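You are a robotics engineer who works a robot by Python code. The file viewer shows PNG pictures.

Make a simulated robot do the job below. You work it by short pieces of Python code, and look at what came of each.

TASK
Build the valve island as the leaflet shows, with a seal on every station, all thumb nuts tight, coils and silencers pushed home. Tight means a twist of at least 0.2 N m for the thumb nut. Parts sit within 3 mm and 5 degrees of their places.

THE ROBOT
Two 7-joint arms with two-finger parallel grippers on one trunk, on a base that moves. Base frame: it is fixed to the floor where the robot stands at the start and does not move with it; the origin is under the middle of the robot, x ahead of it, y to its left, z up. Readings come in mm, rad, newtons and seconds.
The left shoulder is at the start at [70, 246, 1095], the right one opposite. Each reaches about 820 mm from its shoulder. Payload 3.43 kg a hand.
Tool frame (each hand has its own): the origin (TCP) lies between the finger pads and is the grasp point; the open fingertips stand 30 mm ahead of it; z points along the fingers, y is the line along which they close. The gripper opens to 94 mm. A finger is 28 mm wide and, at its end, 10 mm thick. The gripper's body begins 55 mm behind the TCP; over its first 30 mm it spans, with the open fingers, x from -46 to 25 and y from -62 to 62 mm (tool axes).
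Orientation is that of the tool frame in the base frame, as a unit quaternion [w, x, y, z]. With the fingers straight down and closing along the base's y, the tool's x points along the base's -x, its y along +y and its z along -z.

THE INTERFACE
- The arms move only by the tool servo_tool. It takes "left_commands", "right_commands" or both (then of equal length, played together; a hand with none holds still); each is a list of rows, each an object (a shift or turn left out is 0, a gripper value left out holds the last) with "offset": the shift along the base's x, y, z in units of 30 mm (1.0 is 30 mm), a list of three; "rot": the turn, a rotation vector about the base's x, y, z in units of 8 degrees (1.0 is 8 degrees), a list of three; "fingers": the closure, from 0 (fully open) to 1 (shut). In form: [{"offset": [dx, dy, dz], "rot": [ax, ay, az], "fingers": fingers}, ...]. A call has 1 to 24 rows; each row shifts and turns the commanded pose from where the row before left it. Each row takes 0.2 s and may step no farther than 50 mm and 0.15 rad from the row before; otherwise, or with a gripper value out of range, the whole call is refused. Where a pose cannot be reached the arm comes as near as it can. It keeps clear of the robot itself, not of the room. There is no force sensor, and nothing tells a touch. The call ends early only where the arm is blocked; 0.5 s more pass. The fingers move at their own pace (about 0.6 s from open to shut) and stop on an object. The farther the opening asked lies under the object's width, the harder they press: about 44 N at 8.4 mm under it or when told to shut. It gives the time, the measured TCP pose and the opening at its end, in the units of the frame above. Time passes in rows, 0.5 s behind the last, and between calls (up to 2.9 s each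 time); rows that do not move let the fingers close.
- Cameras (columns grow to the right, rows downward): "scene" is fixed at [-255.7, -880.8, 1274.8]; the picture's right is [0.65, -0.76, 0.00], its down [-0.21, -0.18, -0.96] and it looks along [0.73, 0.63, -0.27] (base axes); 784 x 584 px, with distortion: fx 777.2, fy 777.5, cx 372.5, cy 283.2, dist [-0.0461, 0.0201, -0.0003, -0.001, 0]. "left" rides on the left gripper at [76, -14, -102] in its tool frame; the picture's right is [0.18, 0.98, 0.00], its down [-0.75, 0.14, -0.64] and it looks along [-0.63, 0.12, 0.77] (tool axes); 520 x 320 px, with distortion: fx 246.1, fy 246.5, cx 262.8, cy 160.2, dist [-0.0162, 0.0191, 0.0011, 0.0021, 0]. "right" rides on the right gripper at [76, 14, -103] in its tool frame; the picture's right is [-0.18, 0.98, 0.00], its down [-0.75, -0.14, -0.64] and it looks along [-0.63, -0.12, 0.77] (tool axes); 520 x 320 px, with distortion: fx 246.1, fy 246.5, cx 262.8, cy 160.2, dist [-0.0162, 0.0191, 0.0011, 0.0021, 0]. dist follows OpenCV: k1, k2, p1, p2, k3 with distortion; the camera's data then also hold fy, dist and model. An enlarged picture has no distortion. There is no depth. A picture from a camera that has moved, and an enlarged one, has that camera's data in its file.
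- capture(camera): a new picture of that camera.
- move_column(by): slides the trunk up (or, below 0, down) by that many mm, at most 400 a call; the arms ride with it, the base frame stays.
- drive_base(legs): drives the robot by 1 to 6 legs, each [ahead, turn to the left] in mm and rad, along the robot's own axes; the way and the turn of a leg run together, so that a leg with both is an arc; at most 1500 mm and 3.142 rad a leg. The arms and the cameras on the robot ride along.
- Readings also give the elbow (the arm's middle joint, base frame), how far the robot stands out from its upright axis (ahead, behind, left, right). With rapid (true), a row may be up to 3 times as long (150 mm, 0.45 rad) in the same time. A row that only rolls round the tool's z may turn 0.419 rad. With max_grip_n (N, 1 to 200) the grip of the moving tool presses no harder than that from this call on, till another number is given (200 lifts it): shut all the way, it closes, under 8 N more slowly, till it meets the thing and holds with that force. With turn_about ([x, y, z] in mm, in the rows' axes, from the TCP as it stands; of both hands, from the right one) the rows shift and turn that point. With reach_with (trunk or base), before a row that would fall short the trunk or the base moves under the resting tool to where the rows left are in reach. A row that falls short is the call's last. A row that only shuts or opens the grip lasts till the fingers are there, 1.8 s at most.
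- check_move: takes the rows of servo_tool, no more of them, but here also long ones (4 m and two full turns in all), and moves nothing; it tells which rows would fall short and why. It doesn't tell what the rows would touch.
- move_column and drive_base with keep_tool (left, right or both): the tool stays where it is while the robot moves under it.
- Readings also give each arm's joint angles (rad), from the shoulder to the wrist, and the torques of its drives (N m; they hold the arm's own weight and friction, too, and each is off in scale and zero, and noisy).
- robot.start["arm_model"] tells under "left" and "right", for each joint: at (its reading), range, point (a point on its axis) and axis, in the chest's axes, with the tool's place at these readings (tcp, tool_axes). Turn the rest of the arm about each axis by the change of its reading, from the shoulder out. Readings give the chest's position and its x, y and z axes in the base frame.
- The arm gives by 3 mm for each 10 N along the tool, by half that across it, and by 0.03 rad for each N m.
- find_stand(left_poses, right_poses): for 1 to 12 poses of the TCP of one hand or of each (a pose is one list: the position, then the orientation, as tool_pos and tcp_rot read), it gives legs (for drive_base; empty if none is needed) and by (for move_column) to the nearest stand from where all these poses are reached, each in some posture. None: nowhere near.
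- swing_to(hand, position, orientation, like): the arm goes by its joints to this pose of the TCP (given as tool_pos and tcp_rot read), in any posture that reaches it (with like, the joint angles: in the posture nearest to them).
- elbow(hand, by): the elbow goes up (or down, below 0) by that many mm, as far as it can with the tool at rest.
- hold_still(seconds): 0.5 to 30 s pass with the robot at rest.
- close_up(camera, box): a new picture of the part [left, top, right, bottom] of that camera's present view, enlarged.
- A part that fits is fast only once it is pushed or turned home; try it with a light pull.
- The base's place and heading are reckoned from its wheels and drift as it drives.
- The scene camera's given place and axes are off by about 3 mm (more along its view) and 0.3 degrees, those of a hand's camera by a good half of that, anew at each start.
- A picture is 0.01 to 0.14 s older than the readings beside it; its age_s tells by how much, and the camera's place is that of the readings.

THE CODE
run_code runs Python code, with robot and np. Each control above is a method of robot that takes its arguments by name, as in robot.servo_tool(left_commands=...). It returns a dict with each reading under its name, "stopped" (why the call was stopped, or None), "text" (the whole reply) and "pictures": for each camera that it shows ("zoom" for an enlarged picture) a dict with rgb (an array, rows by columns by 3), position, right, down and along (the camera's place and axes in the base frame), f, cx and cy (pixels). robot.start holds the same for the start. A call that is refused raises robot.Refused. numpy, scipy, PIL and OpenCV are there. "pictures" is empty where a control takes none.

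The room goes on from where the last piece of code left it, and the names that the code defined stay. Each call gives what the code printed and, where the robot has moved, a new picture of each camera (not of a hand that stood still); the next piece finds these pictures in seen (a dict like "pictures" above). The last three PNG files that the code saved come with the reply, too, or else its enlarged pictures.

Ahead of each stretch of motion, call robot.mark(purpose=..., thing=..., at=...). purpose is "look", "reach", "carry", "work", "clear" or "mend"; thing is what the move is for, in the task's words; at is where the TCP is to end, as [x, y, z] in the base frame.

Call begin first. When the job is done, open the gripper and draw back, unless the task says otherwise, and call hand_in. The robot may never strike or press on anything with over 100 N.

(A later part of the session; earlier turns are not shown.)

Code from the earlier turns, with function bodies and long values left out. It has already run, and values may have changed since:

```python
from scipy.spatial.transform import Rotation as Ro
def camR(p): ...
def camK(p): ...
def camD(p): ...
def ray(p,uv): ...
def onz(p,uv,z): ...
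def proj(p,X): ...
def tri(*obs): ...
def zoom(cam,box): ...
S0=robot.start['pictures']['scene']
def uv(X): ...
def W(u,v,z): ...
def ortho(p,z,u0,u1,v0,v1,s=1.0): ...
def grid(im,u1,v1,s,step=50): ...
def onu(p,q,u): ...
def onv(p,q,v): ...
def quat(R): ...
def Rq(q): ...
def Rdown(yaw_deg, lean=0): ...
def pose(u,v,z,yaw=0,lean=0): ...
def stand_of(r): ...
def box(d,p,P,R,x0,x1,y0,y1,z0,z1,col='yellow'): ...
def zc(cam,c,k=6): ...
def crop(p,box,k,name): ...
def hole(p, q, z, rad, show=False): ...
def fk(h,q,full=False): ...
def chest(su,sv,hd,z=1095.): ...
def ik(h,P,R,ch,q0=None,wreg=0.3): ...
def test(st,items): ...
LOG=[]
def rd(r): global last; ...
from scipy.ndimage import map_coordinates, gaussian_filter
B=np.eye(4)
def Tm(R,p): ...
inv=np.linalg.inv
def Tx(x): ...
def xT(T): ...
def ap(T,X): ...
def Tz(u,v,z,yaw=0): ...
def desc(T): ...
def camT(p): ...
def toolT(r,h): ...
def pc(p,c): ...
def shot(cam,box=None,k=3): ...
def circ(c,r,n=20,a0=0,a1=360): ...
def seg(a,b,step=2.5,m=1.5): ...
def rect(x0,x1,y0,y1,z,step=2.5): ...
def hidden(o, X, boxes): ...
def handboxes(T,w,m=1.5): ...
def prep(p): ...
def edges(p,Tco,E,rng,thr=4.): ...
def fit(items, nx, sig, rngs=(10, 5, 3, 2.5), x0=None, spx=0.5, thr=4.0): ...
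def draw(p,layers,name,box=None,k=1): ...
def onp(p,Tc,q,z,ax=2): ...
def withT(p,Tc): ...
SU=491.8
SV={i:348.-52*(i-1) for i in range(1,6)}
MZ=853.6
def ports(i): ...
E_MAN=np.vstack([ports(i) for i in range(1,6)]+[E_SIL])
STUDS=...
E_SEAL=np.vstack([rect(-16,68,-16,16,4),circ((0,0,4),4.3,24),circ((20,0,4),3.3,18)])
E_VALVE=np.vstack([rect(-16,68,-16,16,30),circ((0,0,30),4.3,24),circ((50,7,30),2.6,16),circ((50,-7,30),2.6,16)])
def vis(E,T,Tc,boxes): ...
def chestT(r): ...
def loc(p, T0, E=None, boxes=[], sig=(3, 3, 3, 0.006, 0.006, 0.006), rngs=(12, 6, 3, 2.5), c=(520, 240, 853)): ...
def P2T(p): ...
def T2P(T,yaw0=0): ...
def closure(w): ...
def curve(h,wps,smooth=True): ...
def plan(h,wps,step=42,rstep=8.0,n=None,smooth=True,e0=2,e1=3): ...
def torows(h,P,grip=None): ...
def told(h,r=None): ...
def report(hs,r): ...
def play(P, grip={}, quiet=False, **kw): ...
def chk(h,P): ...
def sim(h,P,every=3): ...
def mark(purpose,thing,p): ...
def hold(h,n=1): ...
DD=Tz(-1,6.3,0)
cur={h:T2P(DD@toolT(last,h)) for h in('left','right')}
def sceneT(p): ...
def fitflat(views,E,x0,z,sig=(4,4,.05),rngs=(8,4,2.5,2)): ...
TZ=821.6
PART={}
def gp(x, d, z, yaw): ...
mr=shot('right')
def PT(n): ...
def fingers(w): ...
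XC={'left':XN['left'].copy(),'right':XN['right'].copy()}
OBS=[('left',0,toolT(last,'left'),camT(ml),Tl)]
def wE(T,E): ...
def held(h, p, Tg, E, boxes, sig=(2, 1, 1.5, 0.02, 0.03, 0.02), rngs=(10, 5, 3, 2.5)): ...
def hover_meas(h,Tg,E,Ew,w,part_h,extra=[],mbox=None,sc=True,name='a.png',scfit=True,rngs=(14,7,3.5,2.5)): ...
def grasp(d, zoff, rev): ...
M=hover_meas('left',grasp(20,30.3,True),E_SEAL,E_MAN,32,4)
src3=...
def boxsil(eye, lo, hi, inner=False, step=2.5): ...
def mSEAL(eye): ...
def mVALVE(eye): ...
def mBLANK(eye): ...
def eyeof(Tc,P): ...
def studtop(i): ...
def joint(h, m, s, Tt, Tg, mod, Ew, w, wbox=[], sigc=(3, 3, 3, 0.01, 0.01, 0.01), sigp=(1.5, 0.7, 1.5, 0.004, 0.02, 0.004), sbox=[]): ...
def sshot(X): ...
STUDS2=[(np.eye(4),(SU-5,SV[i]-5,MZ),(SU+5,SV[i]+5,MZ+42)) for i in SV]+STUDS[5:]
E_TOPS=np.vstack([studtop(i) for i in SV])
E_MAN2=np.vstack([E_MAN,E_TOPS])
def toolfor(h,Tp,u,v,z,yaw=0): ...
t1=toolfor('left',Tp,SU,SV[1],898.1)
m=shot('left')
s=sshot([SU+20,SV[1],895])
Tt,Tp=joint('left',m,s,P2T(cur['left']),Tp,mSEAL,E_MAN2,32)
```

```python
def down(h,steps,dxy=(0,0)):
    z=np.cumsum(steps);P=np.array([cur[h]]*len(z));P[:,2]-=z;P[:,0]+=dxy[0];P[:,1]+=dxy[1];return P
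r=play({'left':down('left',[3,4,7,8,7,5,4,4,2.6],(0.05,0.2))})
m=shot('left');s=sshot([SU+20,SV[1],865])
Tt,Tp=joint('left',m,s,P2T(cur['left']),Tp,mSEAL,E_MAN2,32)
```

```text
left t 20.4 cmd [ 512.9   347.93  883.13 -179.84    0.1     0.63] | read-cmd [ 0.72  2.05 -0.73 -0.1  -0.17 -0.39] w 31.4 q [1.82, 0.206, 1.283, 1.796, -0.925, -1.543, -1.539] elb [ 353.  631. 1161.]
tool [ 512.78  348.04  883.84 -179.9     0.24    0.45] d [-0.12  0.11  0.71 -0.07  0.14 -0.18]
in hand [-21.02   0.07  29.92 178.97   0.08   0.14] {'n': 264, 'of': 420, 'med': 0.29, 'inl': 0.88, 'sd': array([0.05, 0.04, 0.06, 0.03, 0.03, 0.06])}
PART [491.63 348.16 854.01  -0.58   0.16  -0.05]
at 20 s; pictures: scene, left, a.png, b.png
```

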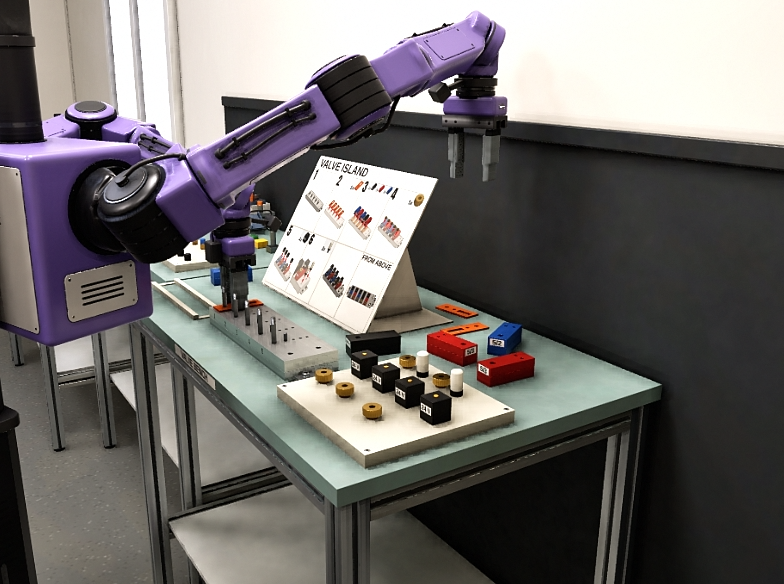

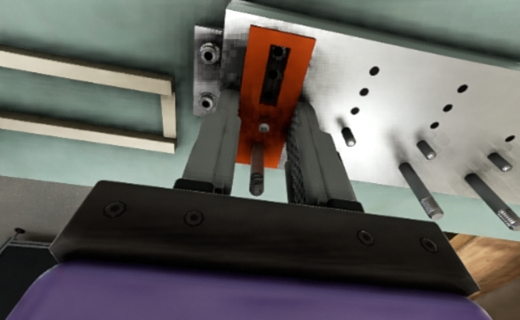

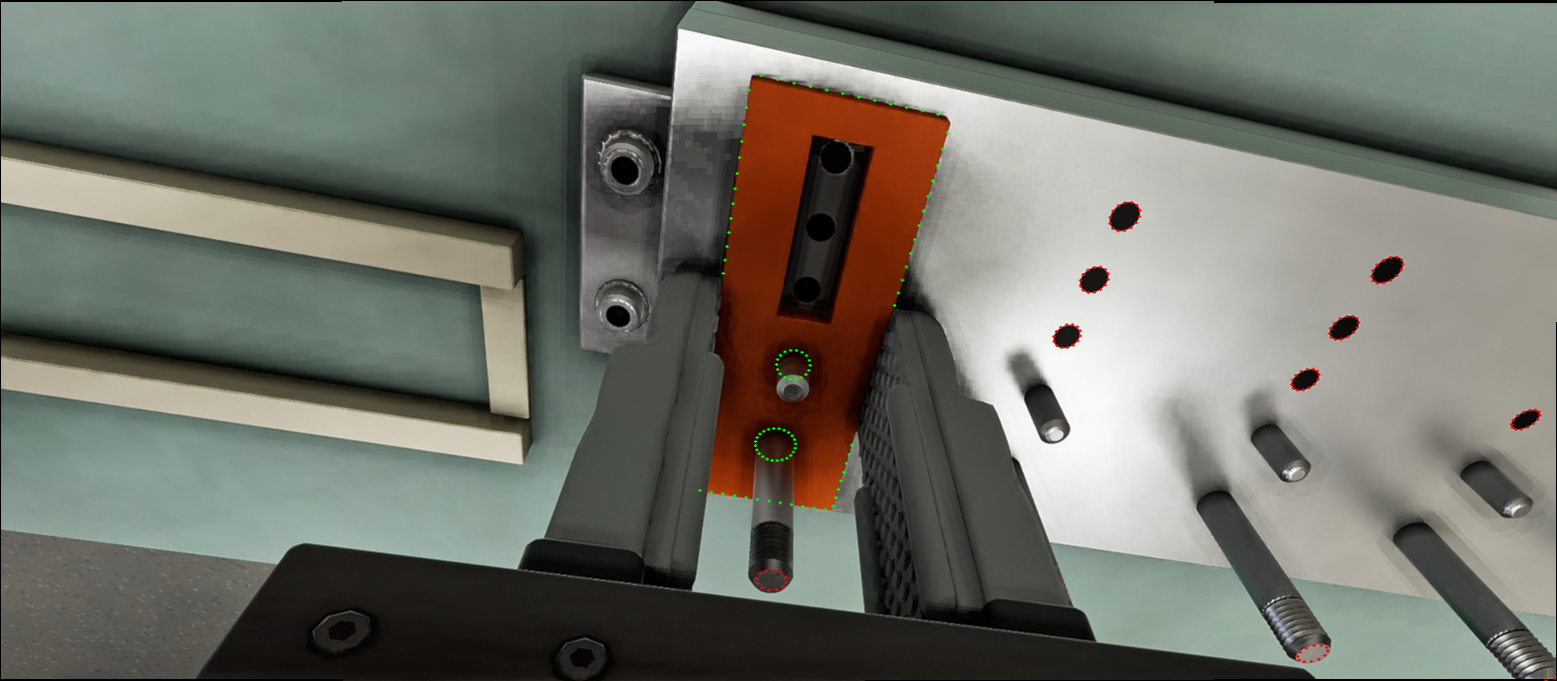

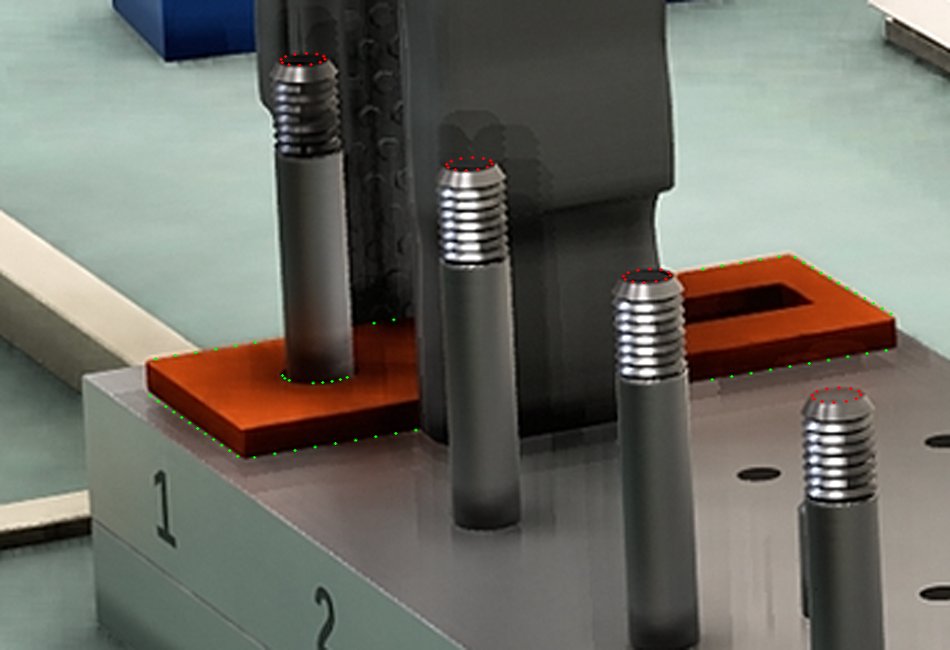

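```python
OBS.append(('left',0,toolT(last,'left'),camT(m),Tt@XC['left']))
src4=r'''
def boxpts(lo,hi,n=5):
    g=np.stack(np.meshgrid(*[np.linspace(lo[k],hi[k],n) for k in range(3)],indexing='ij'),-1).reshape(-1,3);return g
def handpts(h,w):
    sg=-1 if h=='left' else 1;a=w/2
    d={'fingers':np.vstack([boxpts((-14,a,0),(14,a+10,30),3),boxpts((-14,-a-10,0),(14,-a,30),3),boxpts((-15,a,-60),(15,a+15,0),3),boxpts((-15,-a-15,-60),(15,-a,0),3)]),
       'body':np.vstack([boxpts((-25,-45,-105),(25,45,-55)),boxpts((-46,-18,-105),(-25,18,-55),3)]),'cam':boxpts((64,sg*16-18,-132),(102,sg*16+18,-92),3)}
    return d
TLEAF=Tm(Ro.from_euler('y',30,degrees=True).as_matrix(),[660,0,828])
OBST={'leaf':(TLEAF,(0,147,-5),(8,569,300)),'wedge':(Tm(Ro.from_euler('y',-15,degrees=True).as_matrix(),[845,0,824]),(-60,231,0),(0,485,150)),'foot':(np.eye(4),(660,147,800),(852,569,825)),'wall':(np.eye(4),(950,-2000,0),(1100,2000,2000)),'rail':(np.eye(4),(928,-2000,1148),(1100,2000,1183))}
def sdist(X,o):
    T,lo,hi=o;p=ap(inv(T),X);d=np.maximum(np.array(lo)-p,p-np.array(hi));return np.linalg.norm(np.maximum(d,0),axis=1)+np.minimum(d.max(1),0)
def clear(h,p,w,el=None,obst=None):
    T=P2T(p);parts={k:(ap(T,v),0) for k,v in handpts(h,w).items()}
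    parts['flange']=(ap(T,[[0,0,z] for z in(-115,-135,-155)]),33);wr=ap(T,[0,0,-190.]);parts['wrist']=(wr[None],43)
    if el is not None: parts['fore']=(wr+np.linspace(0,1,25)[:,None]*(el-wr),40);parts['elbow']=(np.array([el]),75)
    out=[(round(float(sdist(X,o).min()-r_),1),k,n) for k,(X,r_) in parts.items() for n,o in (obst or OBST).items()]
    return sorted(out)
def sim(h,P,w=50,every=2,st=None,q=None,bias=None,obst=None):
    q=np.array(last[h+'_joint angles'] if q is None else q);Bi=inv(B);C=Bi@DD@chestT(last);ch=(C[:3,3],C[:3,:3]) if st is None else chest(*st)
    for i,p in enumerate(P):
        T=Bi@P2T(p);q,e,el,wr=ik(h,T[:3,3],T[:3,:3],ch,q)
        if i%every==0 or i==len(P)-1: print(i,p.round(),q,round(e,1),'elb',el.round(),[c for c in clear(h,p,w,el,obst) if c[0]<40][:4])
    return q
'''
open('lib4.py','w').write(src4);exec(src4)
# right camera pose from parts
Tr0=P2T(cur['right'])@XC['right']
EW=np.vstack([wE(PT(n),E_SEAL) for n in 'AB']+[wE(PT('blueR'),E_VALVE)])
Tr,i=loc(mr,Tr0,EW,handboxes(P2T(cur['right']),50),sig=(4,4,3,.003,.003,.005),rngs=(10,5,3,2.5));print(T2P(Tr@inv(XC['right'])),cur['right'],told('right'),i)
gA=gp(PART['A'],20,TZ+30+22,PART['A'][2]-180);print(gA)
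PR=plan('right',[(845,68,1040,12),(847,80,945,0),gA]);sim('right',PR,48,1)
Tc=Tt@XC['left'];Lp=seen['left']
print('floor things',[onp(Lp,Tc,q,0).round() for q in [(45,243),(22,228),(0,250),(468,206),(430,235),(519,205)]])
```

```text
[ 836.14   87.37 1118.85   22.12   -0.15    0.26] [ 840.   88. 1120.   22.    0.    0.] [ 837.74   88.54 1120.4    21.79   -0.      0.  ] {'n': 325, 'of': 396, 'med': 0.26, 'inl': 1.0, 'sd': array([0.67, 0.66, 0.35, 0.  , 0.  , 0.  ])}
[847.01 100.63 873.6   -2.9    0.     0.  ]
0 [ 841.   81. 1102.   20.    0.    0.] [ 2.22  0.68  0.9   0.87 -0.31 -2.14  0.84] 0.0 elb [ 534.  -36. 1226.] [(36.5, 'fingers', 'leaf'), (37.2, 'body', 'rail')]
1 [ 844.   70. 1065.   15.    0.    0.] [ 2.2   0.74  0.88  0.96 -0.4  -2.03  0.87] 0.0 elb [ 534.  -53. 1214.] [(35.0, 'body', 'rail')]
2 [ 845.   68. 1026.   10.    0.    0.] [ 2.16  0.78  0.87  1.02 -0.48 -1.91  0.92] 0.0 elb [ 536.  -62. 1201.] [(37.5, 'body', 'leaf'), (38.2, 'body', 'rail')]
3 [846.  73. 987.   4.   0.   0.] [ 2.11  0.8   0.86  1.07 -0.54 -1.8   0.99] 0.0 elb [ 540.  -64. 1189.] [(31.5, 'body', 'leaf'), (38.5, 'wrist', 'rail')]
4 [847.  79. 949.   0.   0.   0.] [ 2.05  0.8   0.85  1.09 -0.59 -1.7   1.03] 0.0 elb [ 545.  -62. 1177.] [(29.9, 'body', 'leaf'), (33.9, 'cam', 'leaf'), (38.6, 'wrist', 'rail')]
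5 [847.  88. 911.  -2.   0.   0.] [ 1.98  0.78  0.84  1.1  -0.63 -1.6   1.04] 0.0 elb [ 551.  -57. 1164.] [(22.0, 'cam', 'leaf'), (25.1, 'wrist', 'leaf'), (28.1, 'fore', 'leaf'), (35.4, 'flange', 'leaf')]
6 [847.  96. 886.  -3.   0.   0.] [ 1.93  0.76  0.84  1.09 -0.66 -1.54  1.05] 0.0 elb [ 555.  -50. 1155.] [(11.8, 'cam', 'leaf'), (16.5, 'wrist', 'leaf'), (19.5, 'fore', 'leaf'), (34.8, 'fingers', 'foot')]
7 [847. 101. 874.  -3.   0.   0.] [ 1.91  0.75  0.84  1.09 -0.67 -1.51  1.04] 0.0 elb [ 558.  -46. 1150.] [(7.3, 'cam', 'leaf'), (15.8, 'wrist', 'leaf'), (17.7, 'fore', 'leaf'), (22.0, 'fingers', 'foot')]
floor things [array([-1331.,  1654.,     0.]), array([-1152.,  1735.,     0.]), array([-1492.,  2014.,    -0.]), array([ -346., -1083.,    -0.]), array([ -672., -1051.,    -0.]), array([ -277., -1361.,     0.])]
at 20 s; pictures: none, as the robot has not moved
```

```python
cur['left']=T2P(Tt,-180)
cur['right']=T2P(Tr@inv(XC['right']));cur['right'][4:]=0
mark('clear','seal',[470,480,1010])
r=play({'left':hold('left')},grip={'left':{0:48}},quiet=True)
c=cur['left'].copy()
gA=gp(PART['A'],18,TZ+30+22,PART['A'][2]-180)
PL=plan('left',[c+[0,0,30,0,0,0],c+[-3,8,65,10,0,0],(470,480,1010,-90,0,0)],n=15)
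PR=plan('right',[(845,68,1040,12),(847,80,945,0),gA],n=15)
mark('reach','seal',gA)
r=play({'left':PL,'right':PR})
```

```text
left t 24.5 cmd [ 470.  480. 1010.  -90.    0.   -0.] | read-cmd [ 1.52  0.77 -1.9  -0.27 -0.2   0.28] w 48.4 q [2.417, 0.572, 1.005, 2.032, -0.503, -1.524, -0.351] elb [ 225.  693. 1279.]
right t 24.5 cmd [849.   100.53 873.6   -2.9    0.     0.  ] | read-cmd [ 2.39 -0.76  0.7  -0.17 -0.19 -0.43] w 49.6 q [1.911, 0.73, 0.803, 1.059, -0.63, -1.489, 1.011] elb [ 561.  -40. 1154.]
at 25 s; pictures: scene, right, left
```

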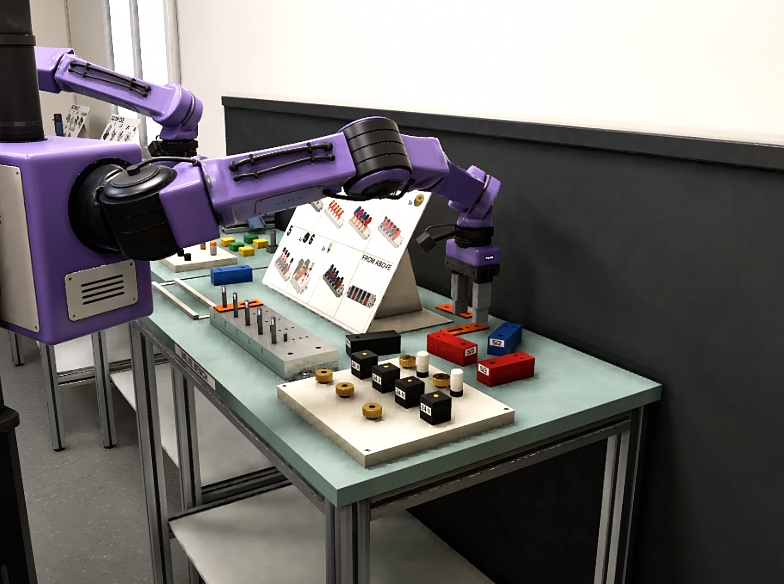

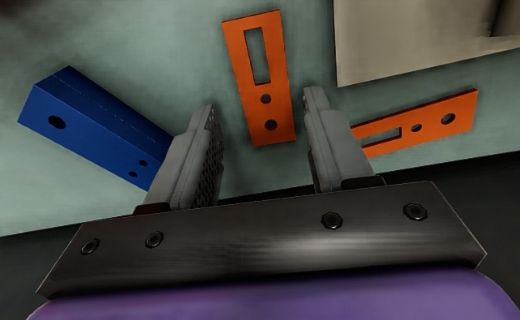

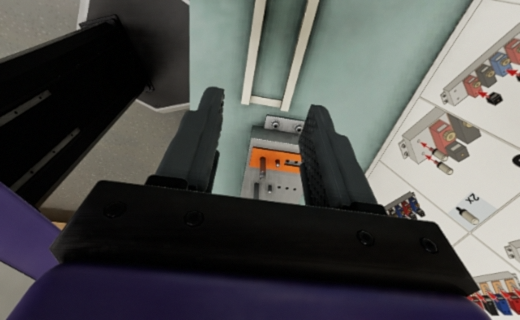

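```python
def locparts(h,m,names,w,Tt=None,extra=None,sig=(3,3,3,.004,.004,.01),rngs=(14,7,3.5,2.5)):
    Tt=P2T(cur[h]) if Tt is None else Tt;X=XC[h];Es=[]
    for n in names:
        mod=mSEAL if len(n)==1 else (mBLANK if n=='blank' else mVALVE);Es.append(wE(PT(n),mod(eyeof(Tt@X,PT(n)))))
    if extra is not None: Es.append(extra)
    E=vis(np.vstack(Es),np.eye(4),Tt@X,handboxes(Tt,w,2.5))
    x,i=fit([(m,lambda x: inv(Tt@Tx(x)@X),E)],6,np.array(sig),rngs);T=Tt@Tx(x)
    draw(m,[(inv(T@X),E,(0,255,0))],'a.png');print('tool',T2P(T,cur[h][3]),'d',T2P(T,cur[h][3])-cur[h],i);return T
m=shot('right');s=sshot([850,100,840])
Tt=locparts('right',m,['A','B','blueR'],50)
q=pc(s,ap(inv(sceneT(s))@Tt,[0,0,30.]))
draw(s,[(inv(sceneT(s))@Tt,fingers(50),(255,255,0)),(inv(sceneT(s))@PT('A'),E_SEAL,(0,255,0))],'b.png',box=(q[0]-130,q[1]-80,q[0]+130,q[1]+110),k=4)
Lp=seen['left'];Tc=P2T(cur['left'])@XC['left']
for z in(150,250): print([onp(Lp,Tc,q,z).round() for q in [(158,112),(187,104),(131,95),(92,0),(78,22)]])
```

```text
tool [848.58  97.56 872.77  -2.81  -0.19  -0.1 ] d [-0.42 -2.97 -0.83  0.08 -0.19 -0.1 ] {'n': 371, 'of': 371, 'med': 0.39, 'inl': 0.76, 'sd': array([0.04, 0.02, 0.02, 0.  , 0.  , 0.  ])}
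[array([100., -53., 150.]), array([227.,   9., 150.]), array([ -5.,   9., 150.]), array([-79., 335., 150.]), array([-143.,  257.,  150.])]
[array([137.,  10., 250.]), array([250.,  66., 250.]), array([ 43.,  65., 250.]), array([-23., 357., 250.]), array([-81., 288., 250.])]
at 25 s; pictures: a.png, b.png
```

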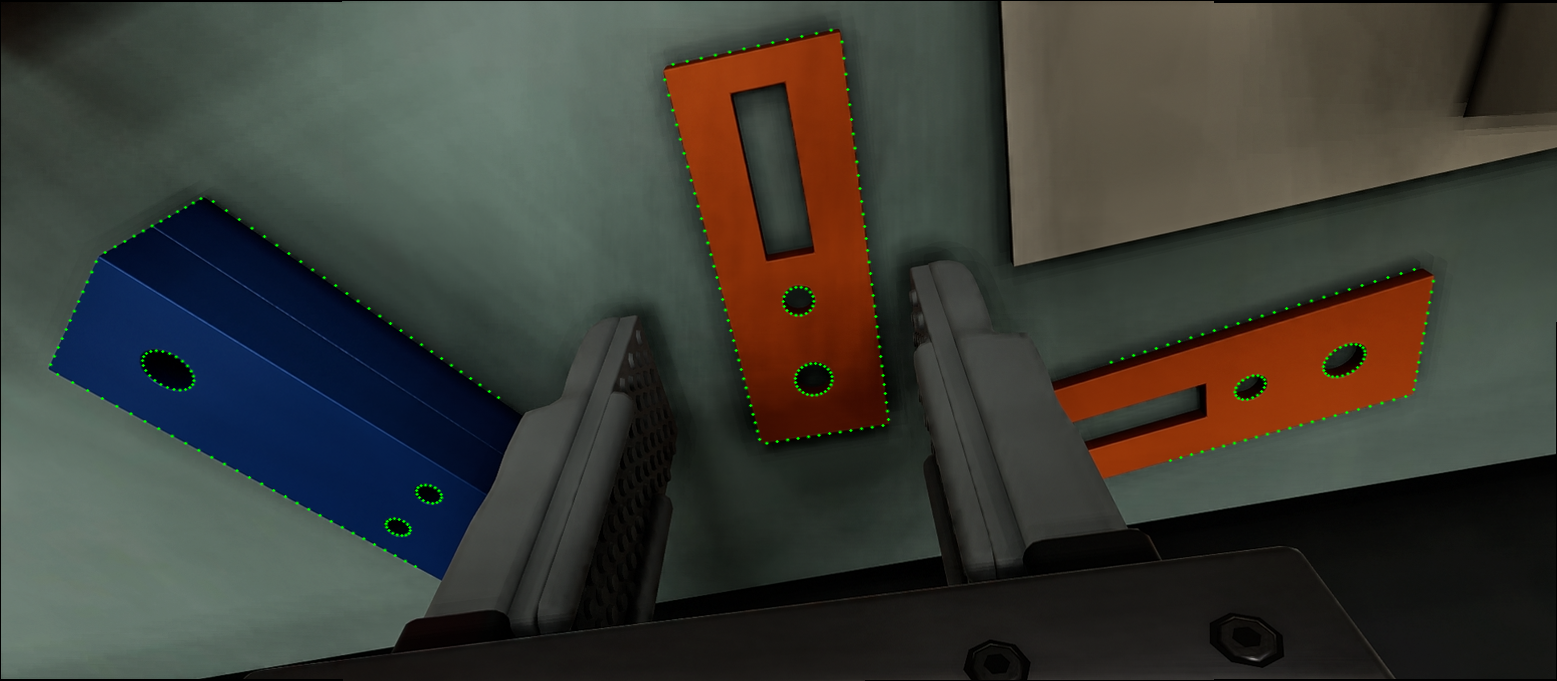

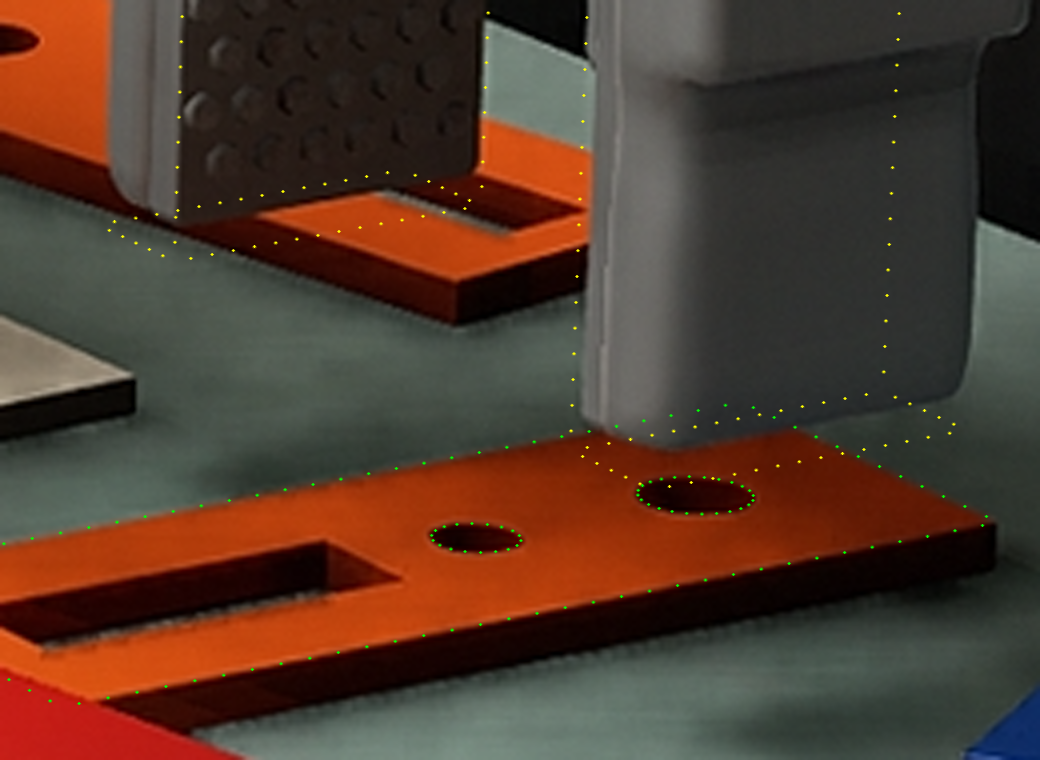

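```python
Tc=Tt@XC['right'];OBS.append(('right',0,toolT(last,'right'),camT(m),Tc))
XC['right'][2,3]+=1.3;XC['right'][0,3]+=0.3
cur['right']=T2P(Tc@inv(XC['right']));print(cur['right'])
g=gp(PART['A'],18,TZ+30.3,PART['A'][2]-180)
mark('reach','seal',g)
r=play({'right':np.array([g+[0,-0.5,13,0,0,0],g+[0,0,4,0,0,0],g])})
m=shot('right',[170,0,350,170]);Tt=locparts('right',m,['A'],50)
```

```text
[848.89  97.54 874.07  -2.81  -0.19  -0.1 ]
right t 25.6 cmd [849.   100.53 851.9   -2.9    0.     0.  ] | read-cmd [ 2.32  3.42  1.2  -0.06  0.23 -0.04] w 49.6 q [1.873, 0.712, 0.792, 1.049, -0.649, -1.433, 0.995] elb [ 562.  -34. 1147.]
tool [848.6  101.32 854.61  -2.82   0.29  -0.12] d [-0.4   0.78  2.71  0.07  0.29 -0.12] {'n': 131, 'of': 132, 'med': 0.18, 'inl': 0.91, 'sd': array([0.04, 0.09, 0.07, 0.  , 0.  , 0.  ])}
at 26 s; pictures: scene, right, a.png
```

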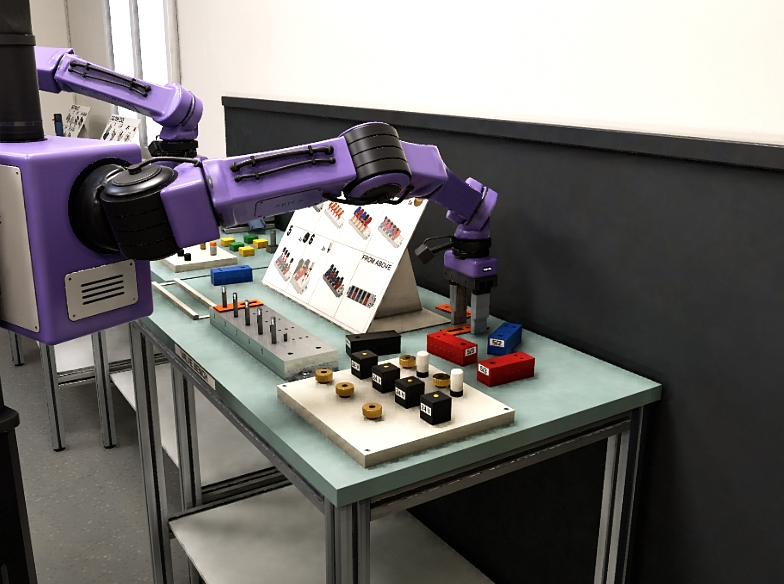

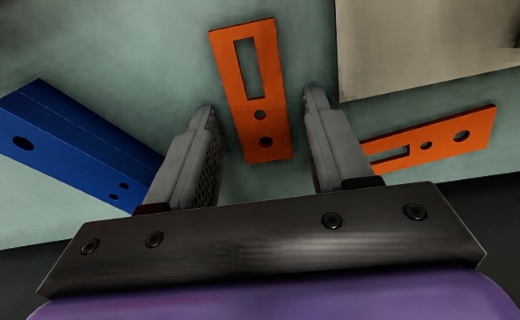

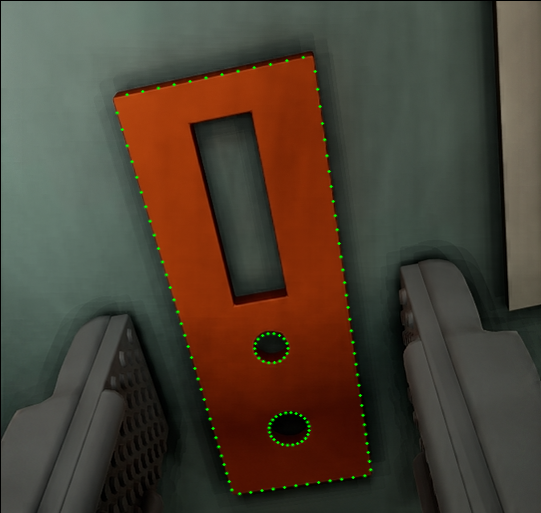

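```python
src5=r'''
def chroma(p):
    if '_c' not in p:
        a=gaussian_filter(p['rgb'].astype(np.float32),(0.7,0.7,0));q=dict(p)
        q['_g']=gaussian_filter(a/(a.sum(2,keepdims=True)+12)*330,(0.5,0.5,0));p['_c']=q
    return p['_c']
def logi(p):
    if '_l' not in p:
        a=gaussian_filter(p['rgb'].astype(np.float32),(0.9,0.9,0));q=dict(p);q['_g']=np.log(a+12)*60;p['_l']=q
    return p['_l']
class Mod:
    def __init__(s,lo,hi,holes,col): s.lo,s.hi,s.holes,s.col=lo,hi,holes,col;s.box=(tuple(np.array(lo)-[1,1,0]),tuple(np.array(hi)+[1,1,0]))
    def items(s,p,F,Tc,P,boxes):
        # F: x -> T camera<-part
        E1=vis(boxsil(eyeof(Tc,P),s.lo,s.hi),P,Tc,boxes);E2=vis(s.holes,P,Tc,boxes)
        return [((chroma(p) if s.col else logi(p)),F,E1),(p if s.col else logi(p),F,E2)]
HS=np.vstack([circ((0,0,4),4.3,24),circ((20,0,4),3.3,18)]);HV=np.vstack([circ((0,0,30),4.3,24),circ((50,7,30),2.6,16),circ((50,-7,30),2.6,16)])
mSEAL=Mod((-16,-16,0),(68,16,4),HS,True);mVALVE=Mod((-16,-16,0),(68,16,30),HV,True);mBLANK=Mod((-16,-16,0),(68,16,30),HV[:24],False)
def modof(n): return mSEAL if len(n)==1 else (mBLANK if n=='blank' else mVALVE)
def show(p,items,x,name,box=None,k=1,cols=None):
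    draw(p,[(F(x),E,(0,255,0)) for q,F,E in items if len(E) and q['rgb'] is p['rgb']],name,box,k)
def locparts(h,m,names,w,Tt=None,extra=None,sig=(3,3,3,.004,.004,.01),rngs=(14,7,3.5,2.5),boxes=[]):
    Tt=P2T(cur[h]) if Tt is None else Tt;X=XC[h];items=[];hb=handboxes(Tt,w,2.5)+boxes
    for n in names: items+=modof(n).items(m,lambda x,n=n: inv(Tt@Tx(x)@X)@PT(n),Tt@X,PT(n),hb)
    if extra is not None: items.append((m,lambda x: inv(Tt@Tx(x)@X),vis(extra,np.eye(4),Tt@X,hb+STUDS2)))
    x,i=fit(items,6,np.array(sig),rngs);T=Tt@Tx(x);i['sd']=i['sd'][:3]
    show(m,items,x,'a.png');print('tool',T2P(T,cur[h][3]),'d',T2P(T,cur[h][3])-cur[h],i);return T
PLACED={}   # name -> (model, pose)
def world(m,F,Tc,boxes,Ew):
    pb=[(P,)+md.box for md,P in PLACED.values()]
    it=[(m,F,vis(Ew,np.eye(4),Tc,STUDS2+boxes+pb))]
    return it
def joint(h,m,s,Tt,Tg,mod,w,Ew=None,wbox=[],sigc=(3,3,3,.01,.01,.01),sigp=(1.5,.7,1.5,.004,.02,.004),sbox=[],st=[(14,7,4),(8,5,3),(3,2.5,2)]):
    X=XC[h];Ts_=sceneT(s) if s is not None else None;Ew=E_MAN2 if Ew is None else Ew
    x=np.zeros(12);sig=np.r_[sigc,sigp];pb=[(P,)+md.box for md,P in PLACED.values()]
    FT=lambda x: Tt@Tx(x[:6]);FP=lambda x: Tg@Tx(x[6:])
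    for stage,rngs in enumerate(st):
        T=FT(x);P=T@FP(x);Tc=T@X;hb=handboxes(T,w,1.2)
        items=world(m,lambda x: inv(FT(x)@X),Tc,hb+[(P,)+mod.box]+wbox,Ew)
        items+=mod.items(m,lambda x: inv(X)@FP(x),Tc,P,handboxes(T,w,.5)+wbox+STUDS)
        if s is not None and stage>0: items+=mod.items(s,lambda x: inv(Ts_)@FT(x)@FP(x),Ts_,P,hb+STUDS+wbox+sbox+pb)
        x,i=fit(items,12,sig,rngs,x0=x)
    T=FT(x);P=T@FP(x);show(m,items,x,'a.png')
    if s is not None:
        q=pc(s,ap(inv(Ts_),P[:3,3]+[20,0,0]))
        show(s,items+[(s,lambda x: inv(Ts_),E_TOPS)],x,'b.png',box=(q[0]-190,q[1]-170,q[0]+190,q[1]+110),k=2.2)
    i['sd']=i['sd'][[0,1,2,6,7,8]]
    print('tool',T2P(T,cur[h][3]),'d',T2P(T,cur[h][3])-cur[h]);print('in hand',desc(FP(x)),i);print('PART',desc(P))
    return T,FP(x)
'''
open('lib5.py','w').write(src5);exec(src5)
PLACED['s1']=(mSEAL,Tz(SU,SV[1],MZ))
m=shot('right');s=sshot([850,100,840])
Tt=locparts('right',m,['A','B','blueR'],50)
Tt=locparts('right',m,['A'],50)
q=pc(s,ap(inv(sceneT(s))@Tt,[0,0,30.]))
draw(s,[(inv(sceneT(s))@Tt,fingers(50),(255,255,0)),(inv(sceneT(s))@PT('A'),E_SEAL,(0,255,0))],'b.png',box=(q[0]-130,q[1]-80,q[0]+130,q[1]+70),k=4)
print([l['right_joint torques'] for l in LOG[-2:]])
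```

```text
tool [849.45 101.24 853.35  -2.77   0.33   0.13] d [0.44 0.71 1.45 0.13 0.33 0.13] {'n': 351, 'of': 371, 'med': 0.54, 'inl': 0.73, 'sd': array([0.02, 0.01, 0.02])}
tool [849.47 101.03 853.29  -2.79   0.18  -0.24] d [ 0.47  0.5   1.39  0.11  0.18 -0.24] {'n': 132, 'of': 132, 'med': 0.31, 'inl': 0.87, 'sd': array([0.04, 0.09, 0.07])}
[[18.79, -2.83, 7.14, -4.35, -0.06, 0.26, 0.0], [18.79, -3.08, 7.02, -4.89, 0.06, 0.18, -0.05]]
at 26 s; pictures: a.png, b.png
```

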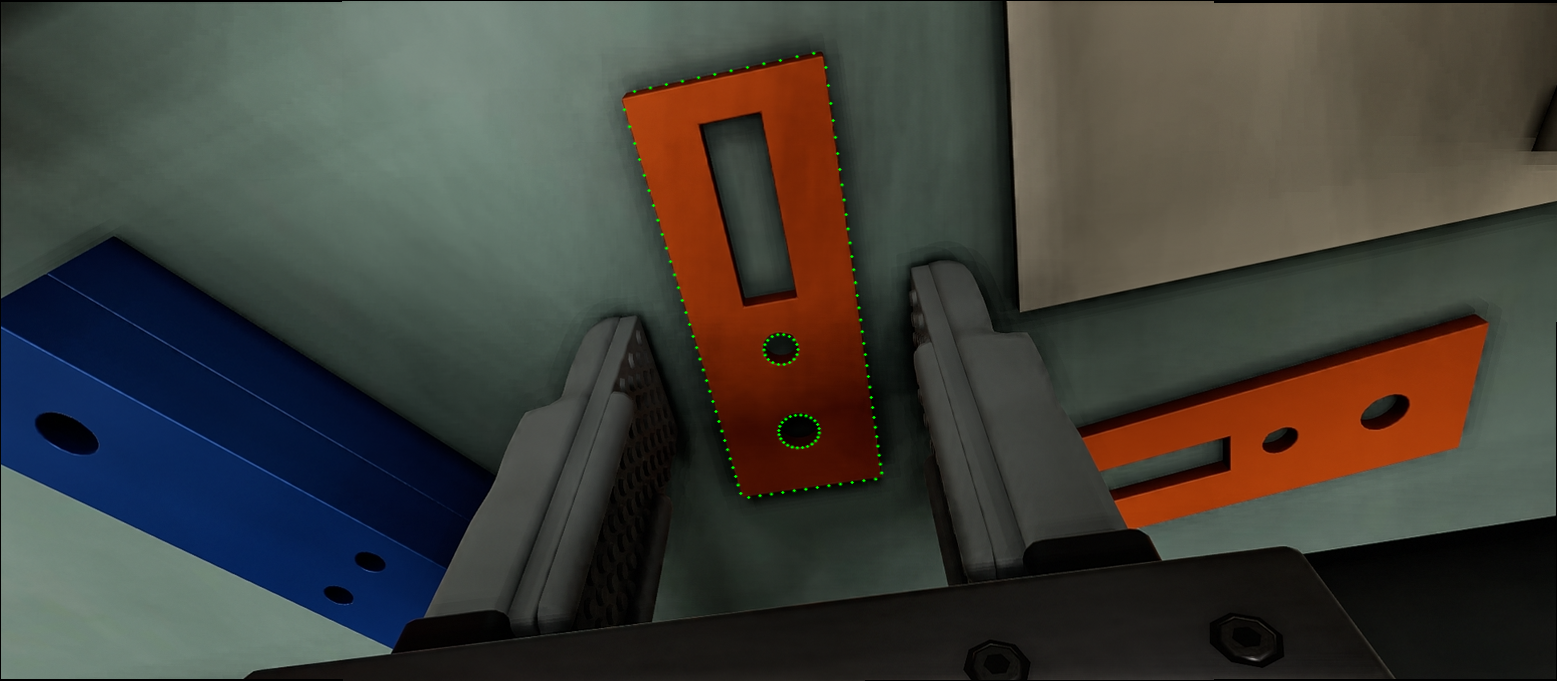

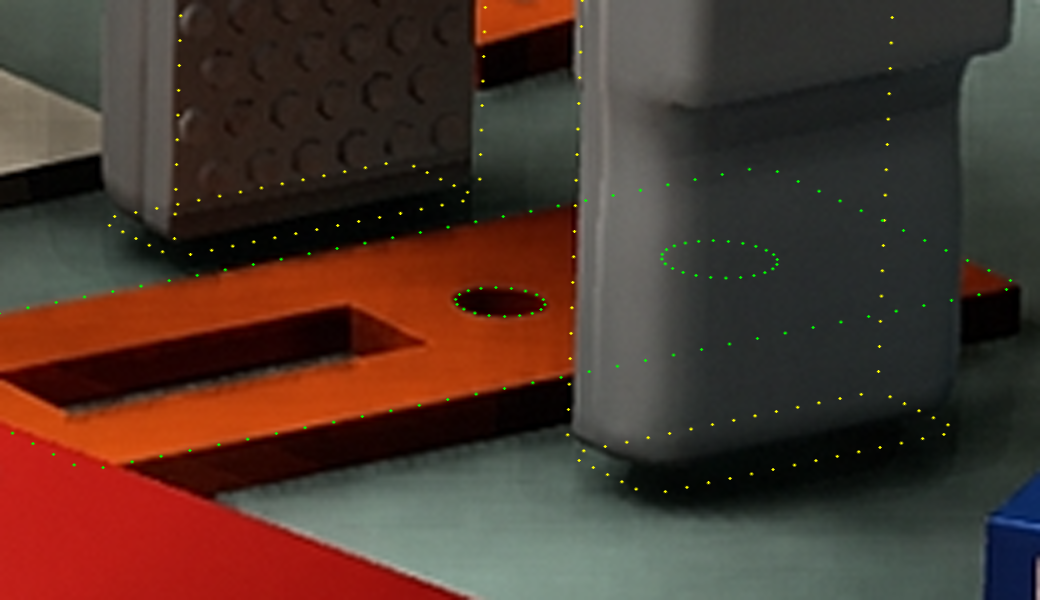

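```python
cur['right']=T2P(Tt);cur['right'][4:]=0
g=cur['right']+[0,-0.4,-1.3,0,0,0]
c0=cur['right'].copy();cur['right']=g
tgt=np.array([SU+18,SV[5],932.,180,0,0])
PR=plan('right',[(845,88,895,2),(780,60,945,35),(640,85,950,110),tgt],e0=2,e1=2);print(len(PR))
sim('right',PR,32);chk('right',PR)
cur['right']=c0
```

```text
25
0 [848.  95. 872.  -1.   0.   0.] [ 1.92  0.75  0.79  1.09 -0.64 -1.48  0.98] 0.0 elb [ 559.  -46. 1156.] [(15.7, 'cam', 'leaf'), (21.3, 'wrist', 'leaf'), (23.1, 'fore', 'leaf'), (30.4, 'fingers', 'foot')]
2 [826.  74. 923.  13.   0.   0.] [ 2.09  0.87  0.77  1.26 -0.66 -1.59  0.83] 0.0 elb [ 537.  -83. 1180.] [(35.6, 'body', 'leaf'), (36.2, 'wrist', 'leaf'), (39.2, 'fore', 'leaf')]
4 [793.  62. 942.  28.   0.   0.] [ 2.22  0.99  0.76  1.45 -0.7  -1.65  0.66] 0.0 elb [ 514. -118. 1185.] [(33.9, 'body', 'leaf')]
6 [763.  61. 946.  44.   0.   0.] [ 2.3   1.09  0.74  1.6  -0.75 -1.69  0.48] 0.0 elb [ 498. -141. 1181.] [(37.8, 'body', 'leaf')]
8 [734.  64. 948.  59.   0.   0.] [ 2.35  1.17  0.74  1.74 -0.78 -1.73  0.3 ] 0.0 elb [ 484. -158. 1175.] [(38.4, 'body', 'leaf')]
10 [705.  69. 949.  75.   0.   0.] [ 2.4   1.23  0.74  1.87 -0.79 -1.77  0.13] 0.0 elb [ 473. -172. 1166.] []
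12 [676.  76. 950.  91.   0.   0.] [ 2.44  1.29  0.73  1.98 -0.8  -1.81 -0.04] 0.0 elb [ 463. -183. 1157.] []
14 [647.  83. 950. 106.   0.   0.] [ 2.47  1.35  0.74  2.1  -0.81 -1.85 -0.22] 0.0 elb [ 454. -192. 1148.] []
16 [618.  91. 949. 122.   0.   0.] [ 2.49  1.39  0.74  2.2  -0.8  -1.89 -0.4 ] 0.0 elb [ 447. -198. 1140.] []
18 [589. 102. 947. 137.   0.   0.] [ 2.5   1.42  0.74  2.3  -0.8  -1.9  -0.58] 0.0 elb [ 444. -201. 1135.] []
20 [560. 114. 942. 153.   0.   0.] [ 2.5   1.41  0.75  2.4  -0.81 -1.88 -0.76] 0.0 elb [ 444. -201. 1136.] []
22 [531. 129. 937. 168.   0.   0.] [ 2.49  1.38  0.76  2.48 -0.83 -1.83 -0.95] 0.0 elb [ 449. -197. 1142.] []
24 [510. 140. 932. 180.   0.   0.] [ 2.44  1.3   0.79  2.49 -0.81 -1.76 -1.12] 9.8 elb [ 462. -183. 1159.] []
right 25 right hand would fall short: row 24 (row 24: joint 4 at its end (1 is at the shoulder); short by 4.0 mm and 0.017 rad; the last pose is in reach with the trunk moved by -50.0 mm; with reach_with the robot looks for a place from which the rows are in reach)
at 26 s; pictures: scene
```

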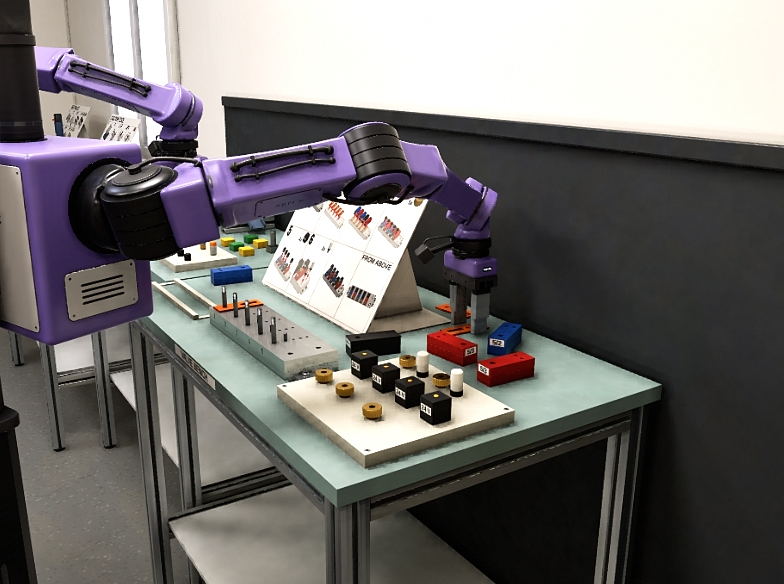

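```python
cur['right']=g
tgt=np.array([SU+18,SV[4],931.5,180,0,0])
PR=plan('right',[(845,88,895,2),(780,60,945,35),(640,95,950,110),tgt],rstep=8.5,e0=2,e1=2);print(len(PR))
sim('right',PR,32,6);chk('right',PR)
cur['right']=c0
mark('reach','seal',g)
r=play({'right':np.array([g])},quiet=True)
r=play({'right':np.array([g])},grip={'right':{0:0}})
if 27<r['right_grip_width']<34 and not r['stopped']:
    mark('carry','seal',tgt);r=play({'right':PR})
    m=shot('right');s=sshot([SU+20,SV[4],895])
    Tt,Tp=joint('right',m,s,P2T(cur['right']),grasp(17.5,30.5,True),mSEAL,32)
```

```text
24
0 [848.  95. 871.  -1.   0.   0.] [ 1.92  0.75  0.79  1.09 -0.64 -1.48  0.98] 0.0 elb [ 559.  -46. 1155.] [(15.6, 'cam', 'leaf'), (21.4, 'wrist', 'leaf'), (23.1, 'fore', 'leaf'), (30.2, 'fingers', 'foot')]
6 [759.  61. 946.  46.   0.   0.] [ 2.3   1.1   0.74  1.62 -0.75 -1.69  0.46] 0.0 elb [ 496. -143. 1181.] [(39.0, 'body', 'leaf')]
12 [669.  84. 950.  95.   0.   0.] [ 2.44  1.28  0.74  2.01 -0.8  -1.8  -0.09] 0.0 elb [ 464. -181. 1160.] []
18 [578. 131. 945. 143.   0.   0.] [ 2.46  1.29  0.77  2.32 -0.81 -1.78 -0.65] 0.0 elb [ 462. -183. 1160.] []
23 [510. 192. 932. 180.   0.   0.] [ 2.35  1.05  0.89  2.45 -0.85 -1.57 -1.06] 0.0 elb [ 496. -135. 1198.] []
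right 24 every row is in reach
right t 26.7 cmd [849.47 100.63 851.99  -2.79   0.     0.  ] | read-cmd [ 2.54  2.49 -1.79 -0.28  0.2  -0.15] w 31.6 q [1.869, 0.71, 0.792, 1.045, -0.649, -1.429, 0.993] elb [ 563.  -38. 1146.]
right t 32.0 cmd [509.8 192.  931.5 180.    0.    0. ] | read-cmd [ 2.4   4.29 -2.5  -0.39  0.28  0.3 ] w 31.6 q [2.138, 1.103, 1.094, 2.433, -0.862, -1.686, -0.991] elb [ 506. -138. 1168.]
tool [510.39 193.35 929.37 179.87   0.58   0.28] d [ 0.59  1.35 -2.13 -0.13  0.58  0.28]
in hand [ -17.46   -0.21   30.43 -179.97    0.23    0.04] {'n': 362, 'of': 388, 'med': 0.3, 'inl': 0.78, 'sd': array([0.06, 0.05, 0.03, 0.02, 0.03, 0.05])}
PART [492.62 193.75 899.11   0.31   0.35  -0.18]
at 32 s; pictures: scene, right, a.png, b.png
```

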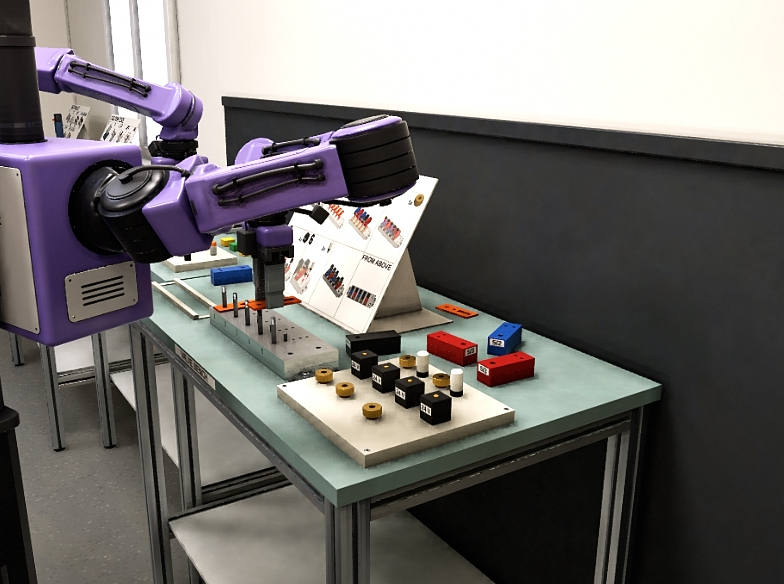

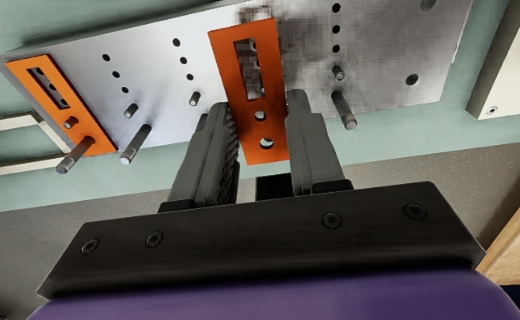

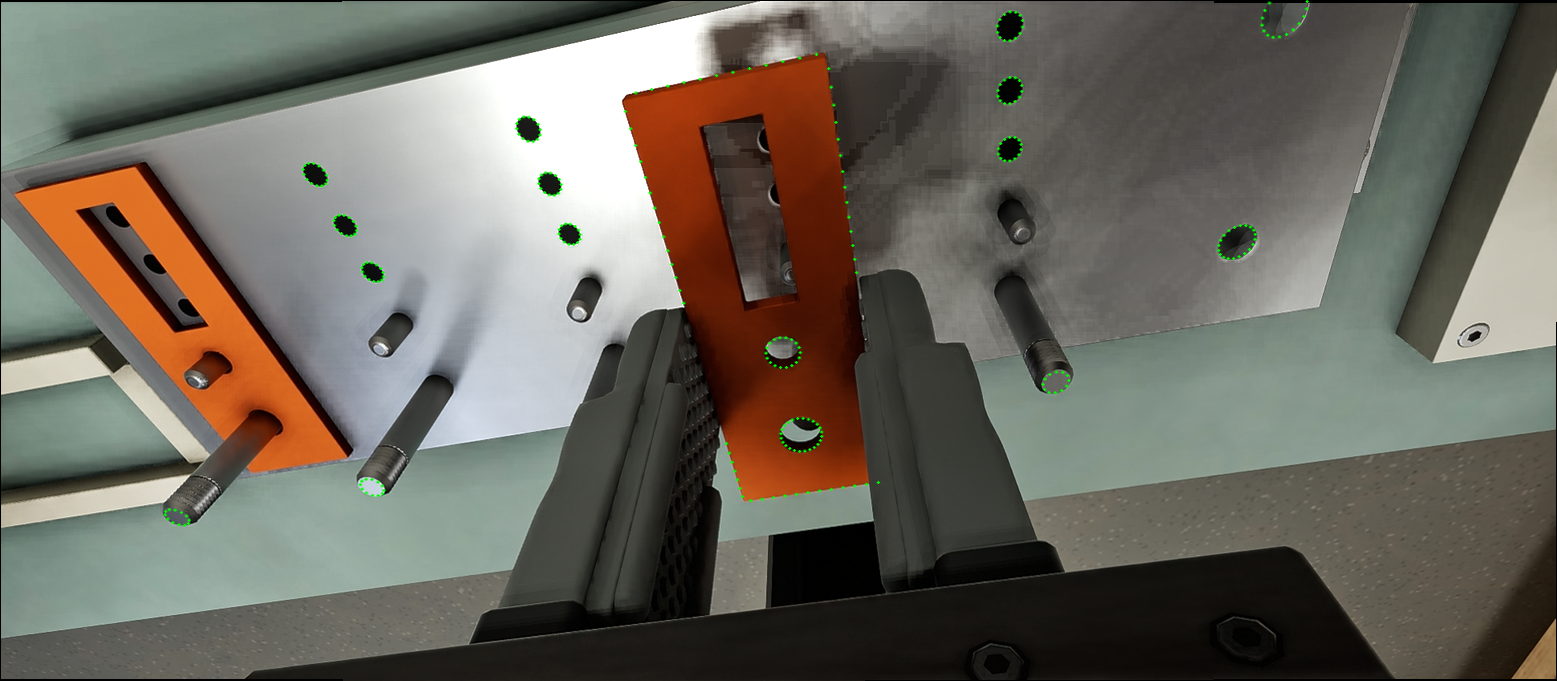

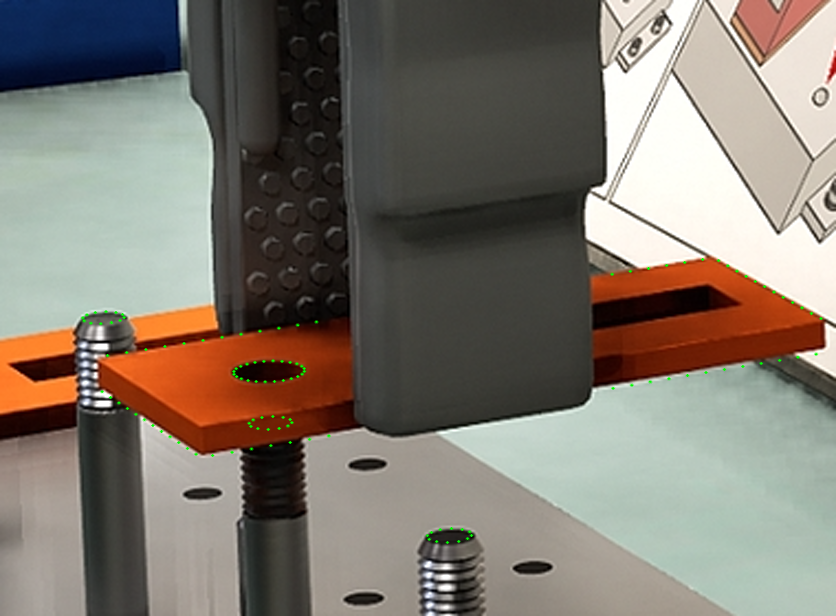

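```python
OBS.append(('right',0,toolT(last,'right'),camT(m),Tt@XC['right']))
def insert(h,Tt,Tp,u,v,zend,steps=(3,4,7,8,7,5,4,4,3),first=0.5,fixrot=True):
    cur[h]=T2P(Tt,cur[h][3]);z0=(Tt@Tp)[2,3]
    t1=toolfor(h,Tp,u,v,z0-first)
    st=np.array(steps,float);st*=(z0-first-zend)/st.sum()
    P=[t1]+[t1-[0,0,z,0,0,0] for z in np.cumsum(st)]
    return play({h:np.array(P)})
mark('carry','seal',toolfor('right',Tp,SU,SV[4],MZ))
r=insert('right',Tt,Tp,SU,SV[4]-0.2,MZ+0.2)
m=shot('right');s=sshot([SU+20,SV[4],865])
Tt,Tp=joint('right',m,s,P2T(cur['right']),Tp,mSEAL,32)
```

```text
right t 34.7 cmd [509.38 191.62 884.16 180.04   0.23  -0.03] | read-cmd [ 1.78  1.3   1.24 -0.44 -0.34  0.05] w 31.6 q [1.997, 1.101, 1.063, 2.44, -1.065, -1.609, -0.988] elb [ 514. -133. 1148.]
tool [509.37 191.35 885.27 179.85  -0.14   0.05] d [-0.02 -0.27  1.1  -0.19 -0.37  0.08]
in hand [-17.42  -0.03  29.46 179.59  -0.43  -0.11] {'n': 303, 'of': 329, 'med': 0.17, 'inl': 0.82, 'sd': array([0.03, 0.02, 0.03, 0.02, 0.04, 0.06])}
PART [492.02 191.45 855.77  -0.36   0.29  -0.04]
at 35 s; pictures: scene, right, a.png, b.png
```

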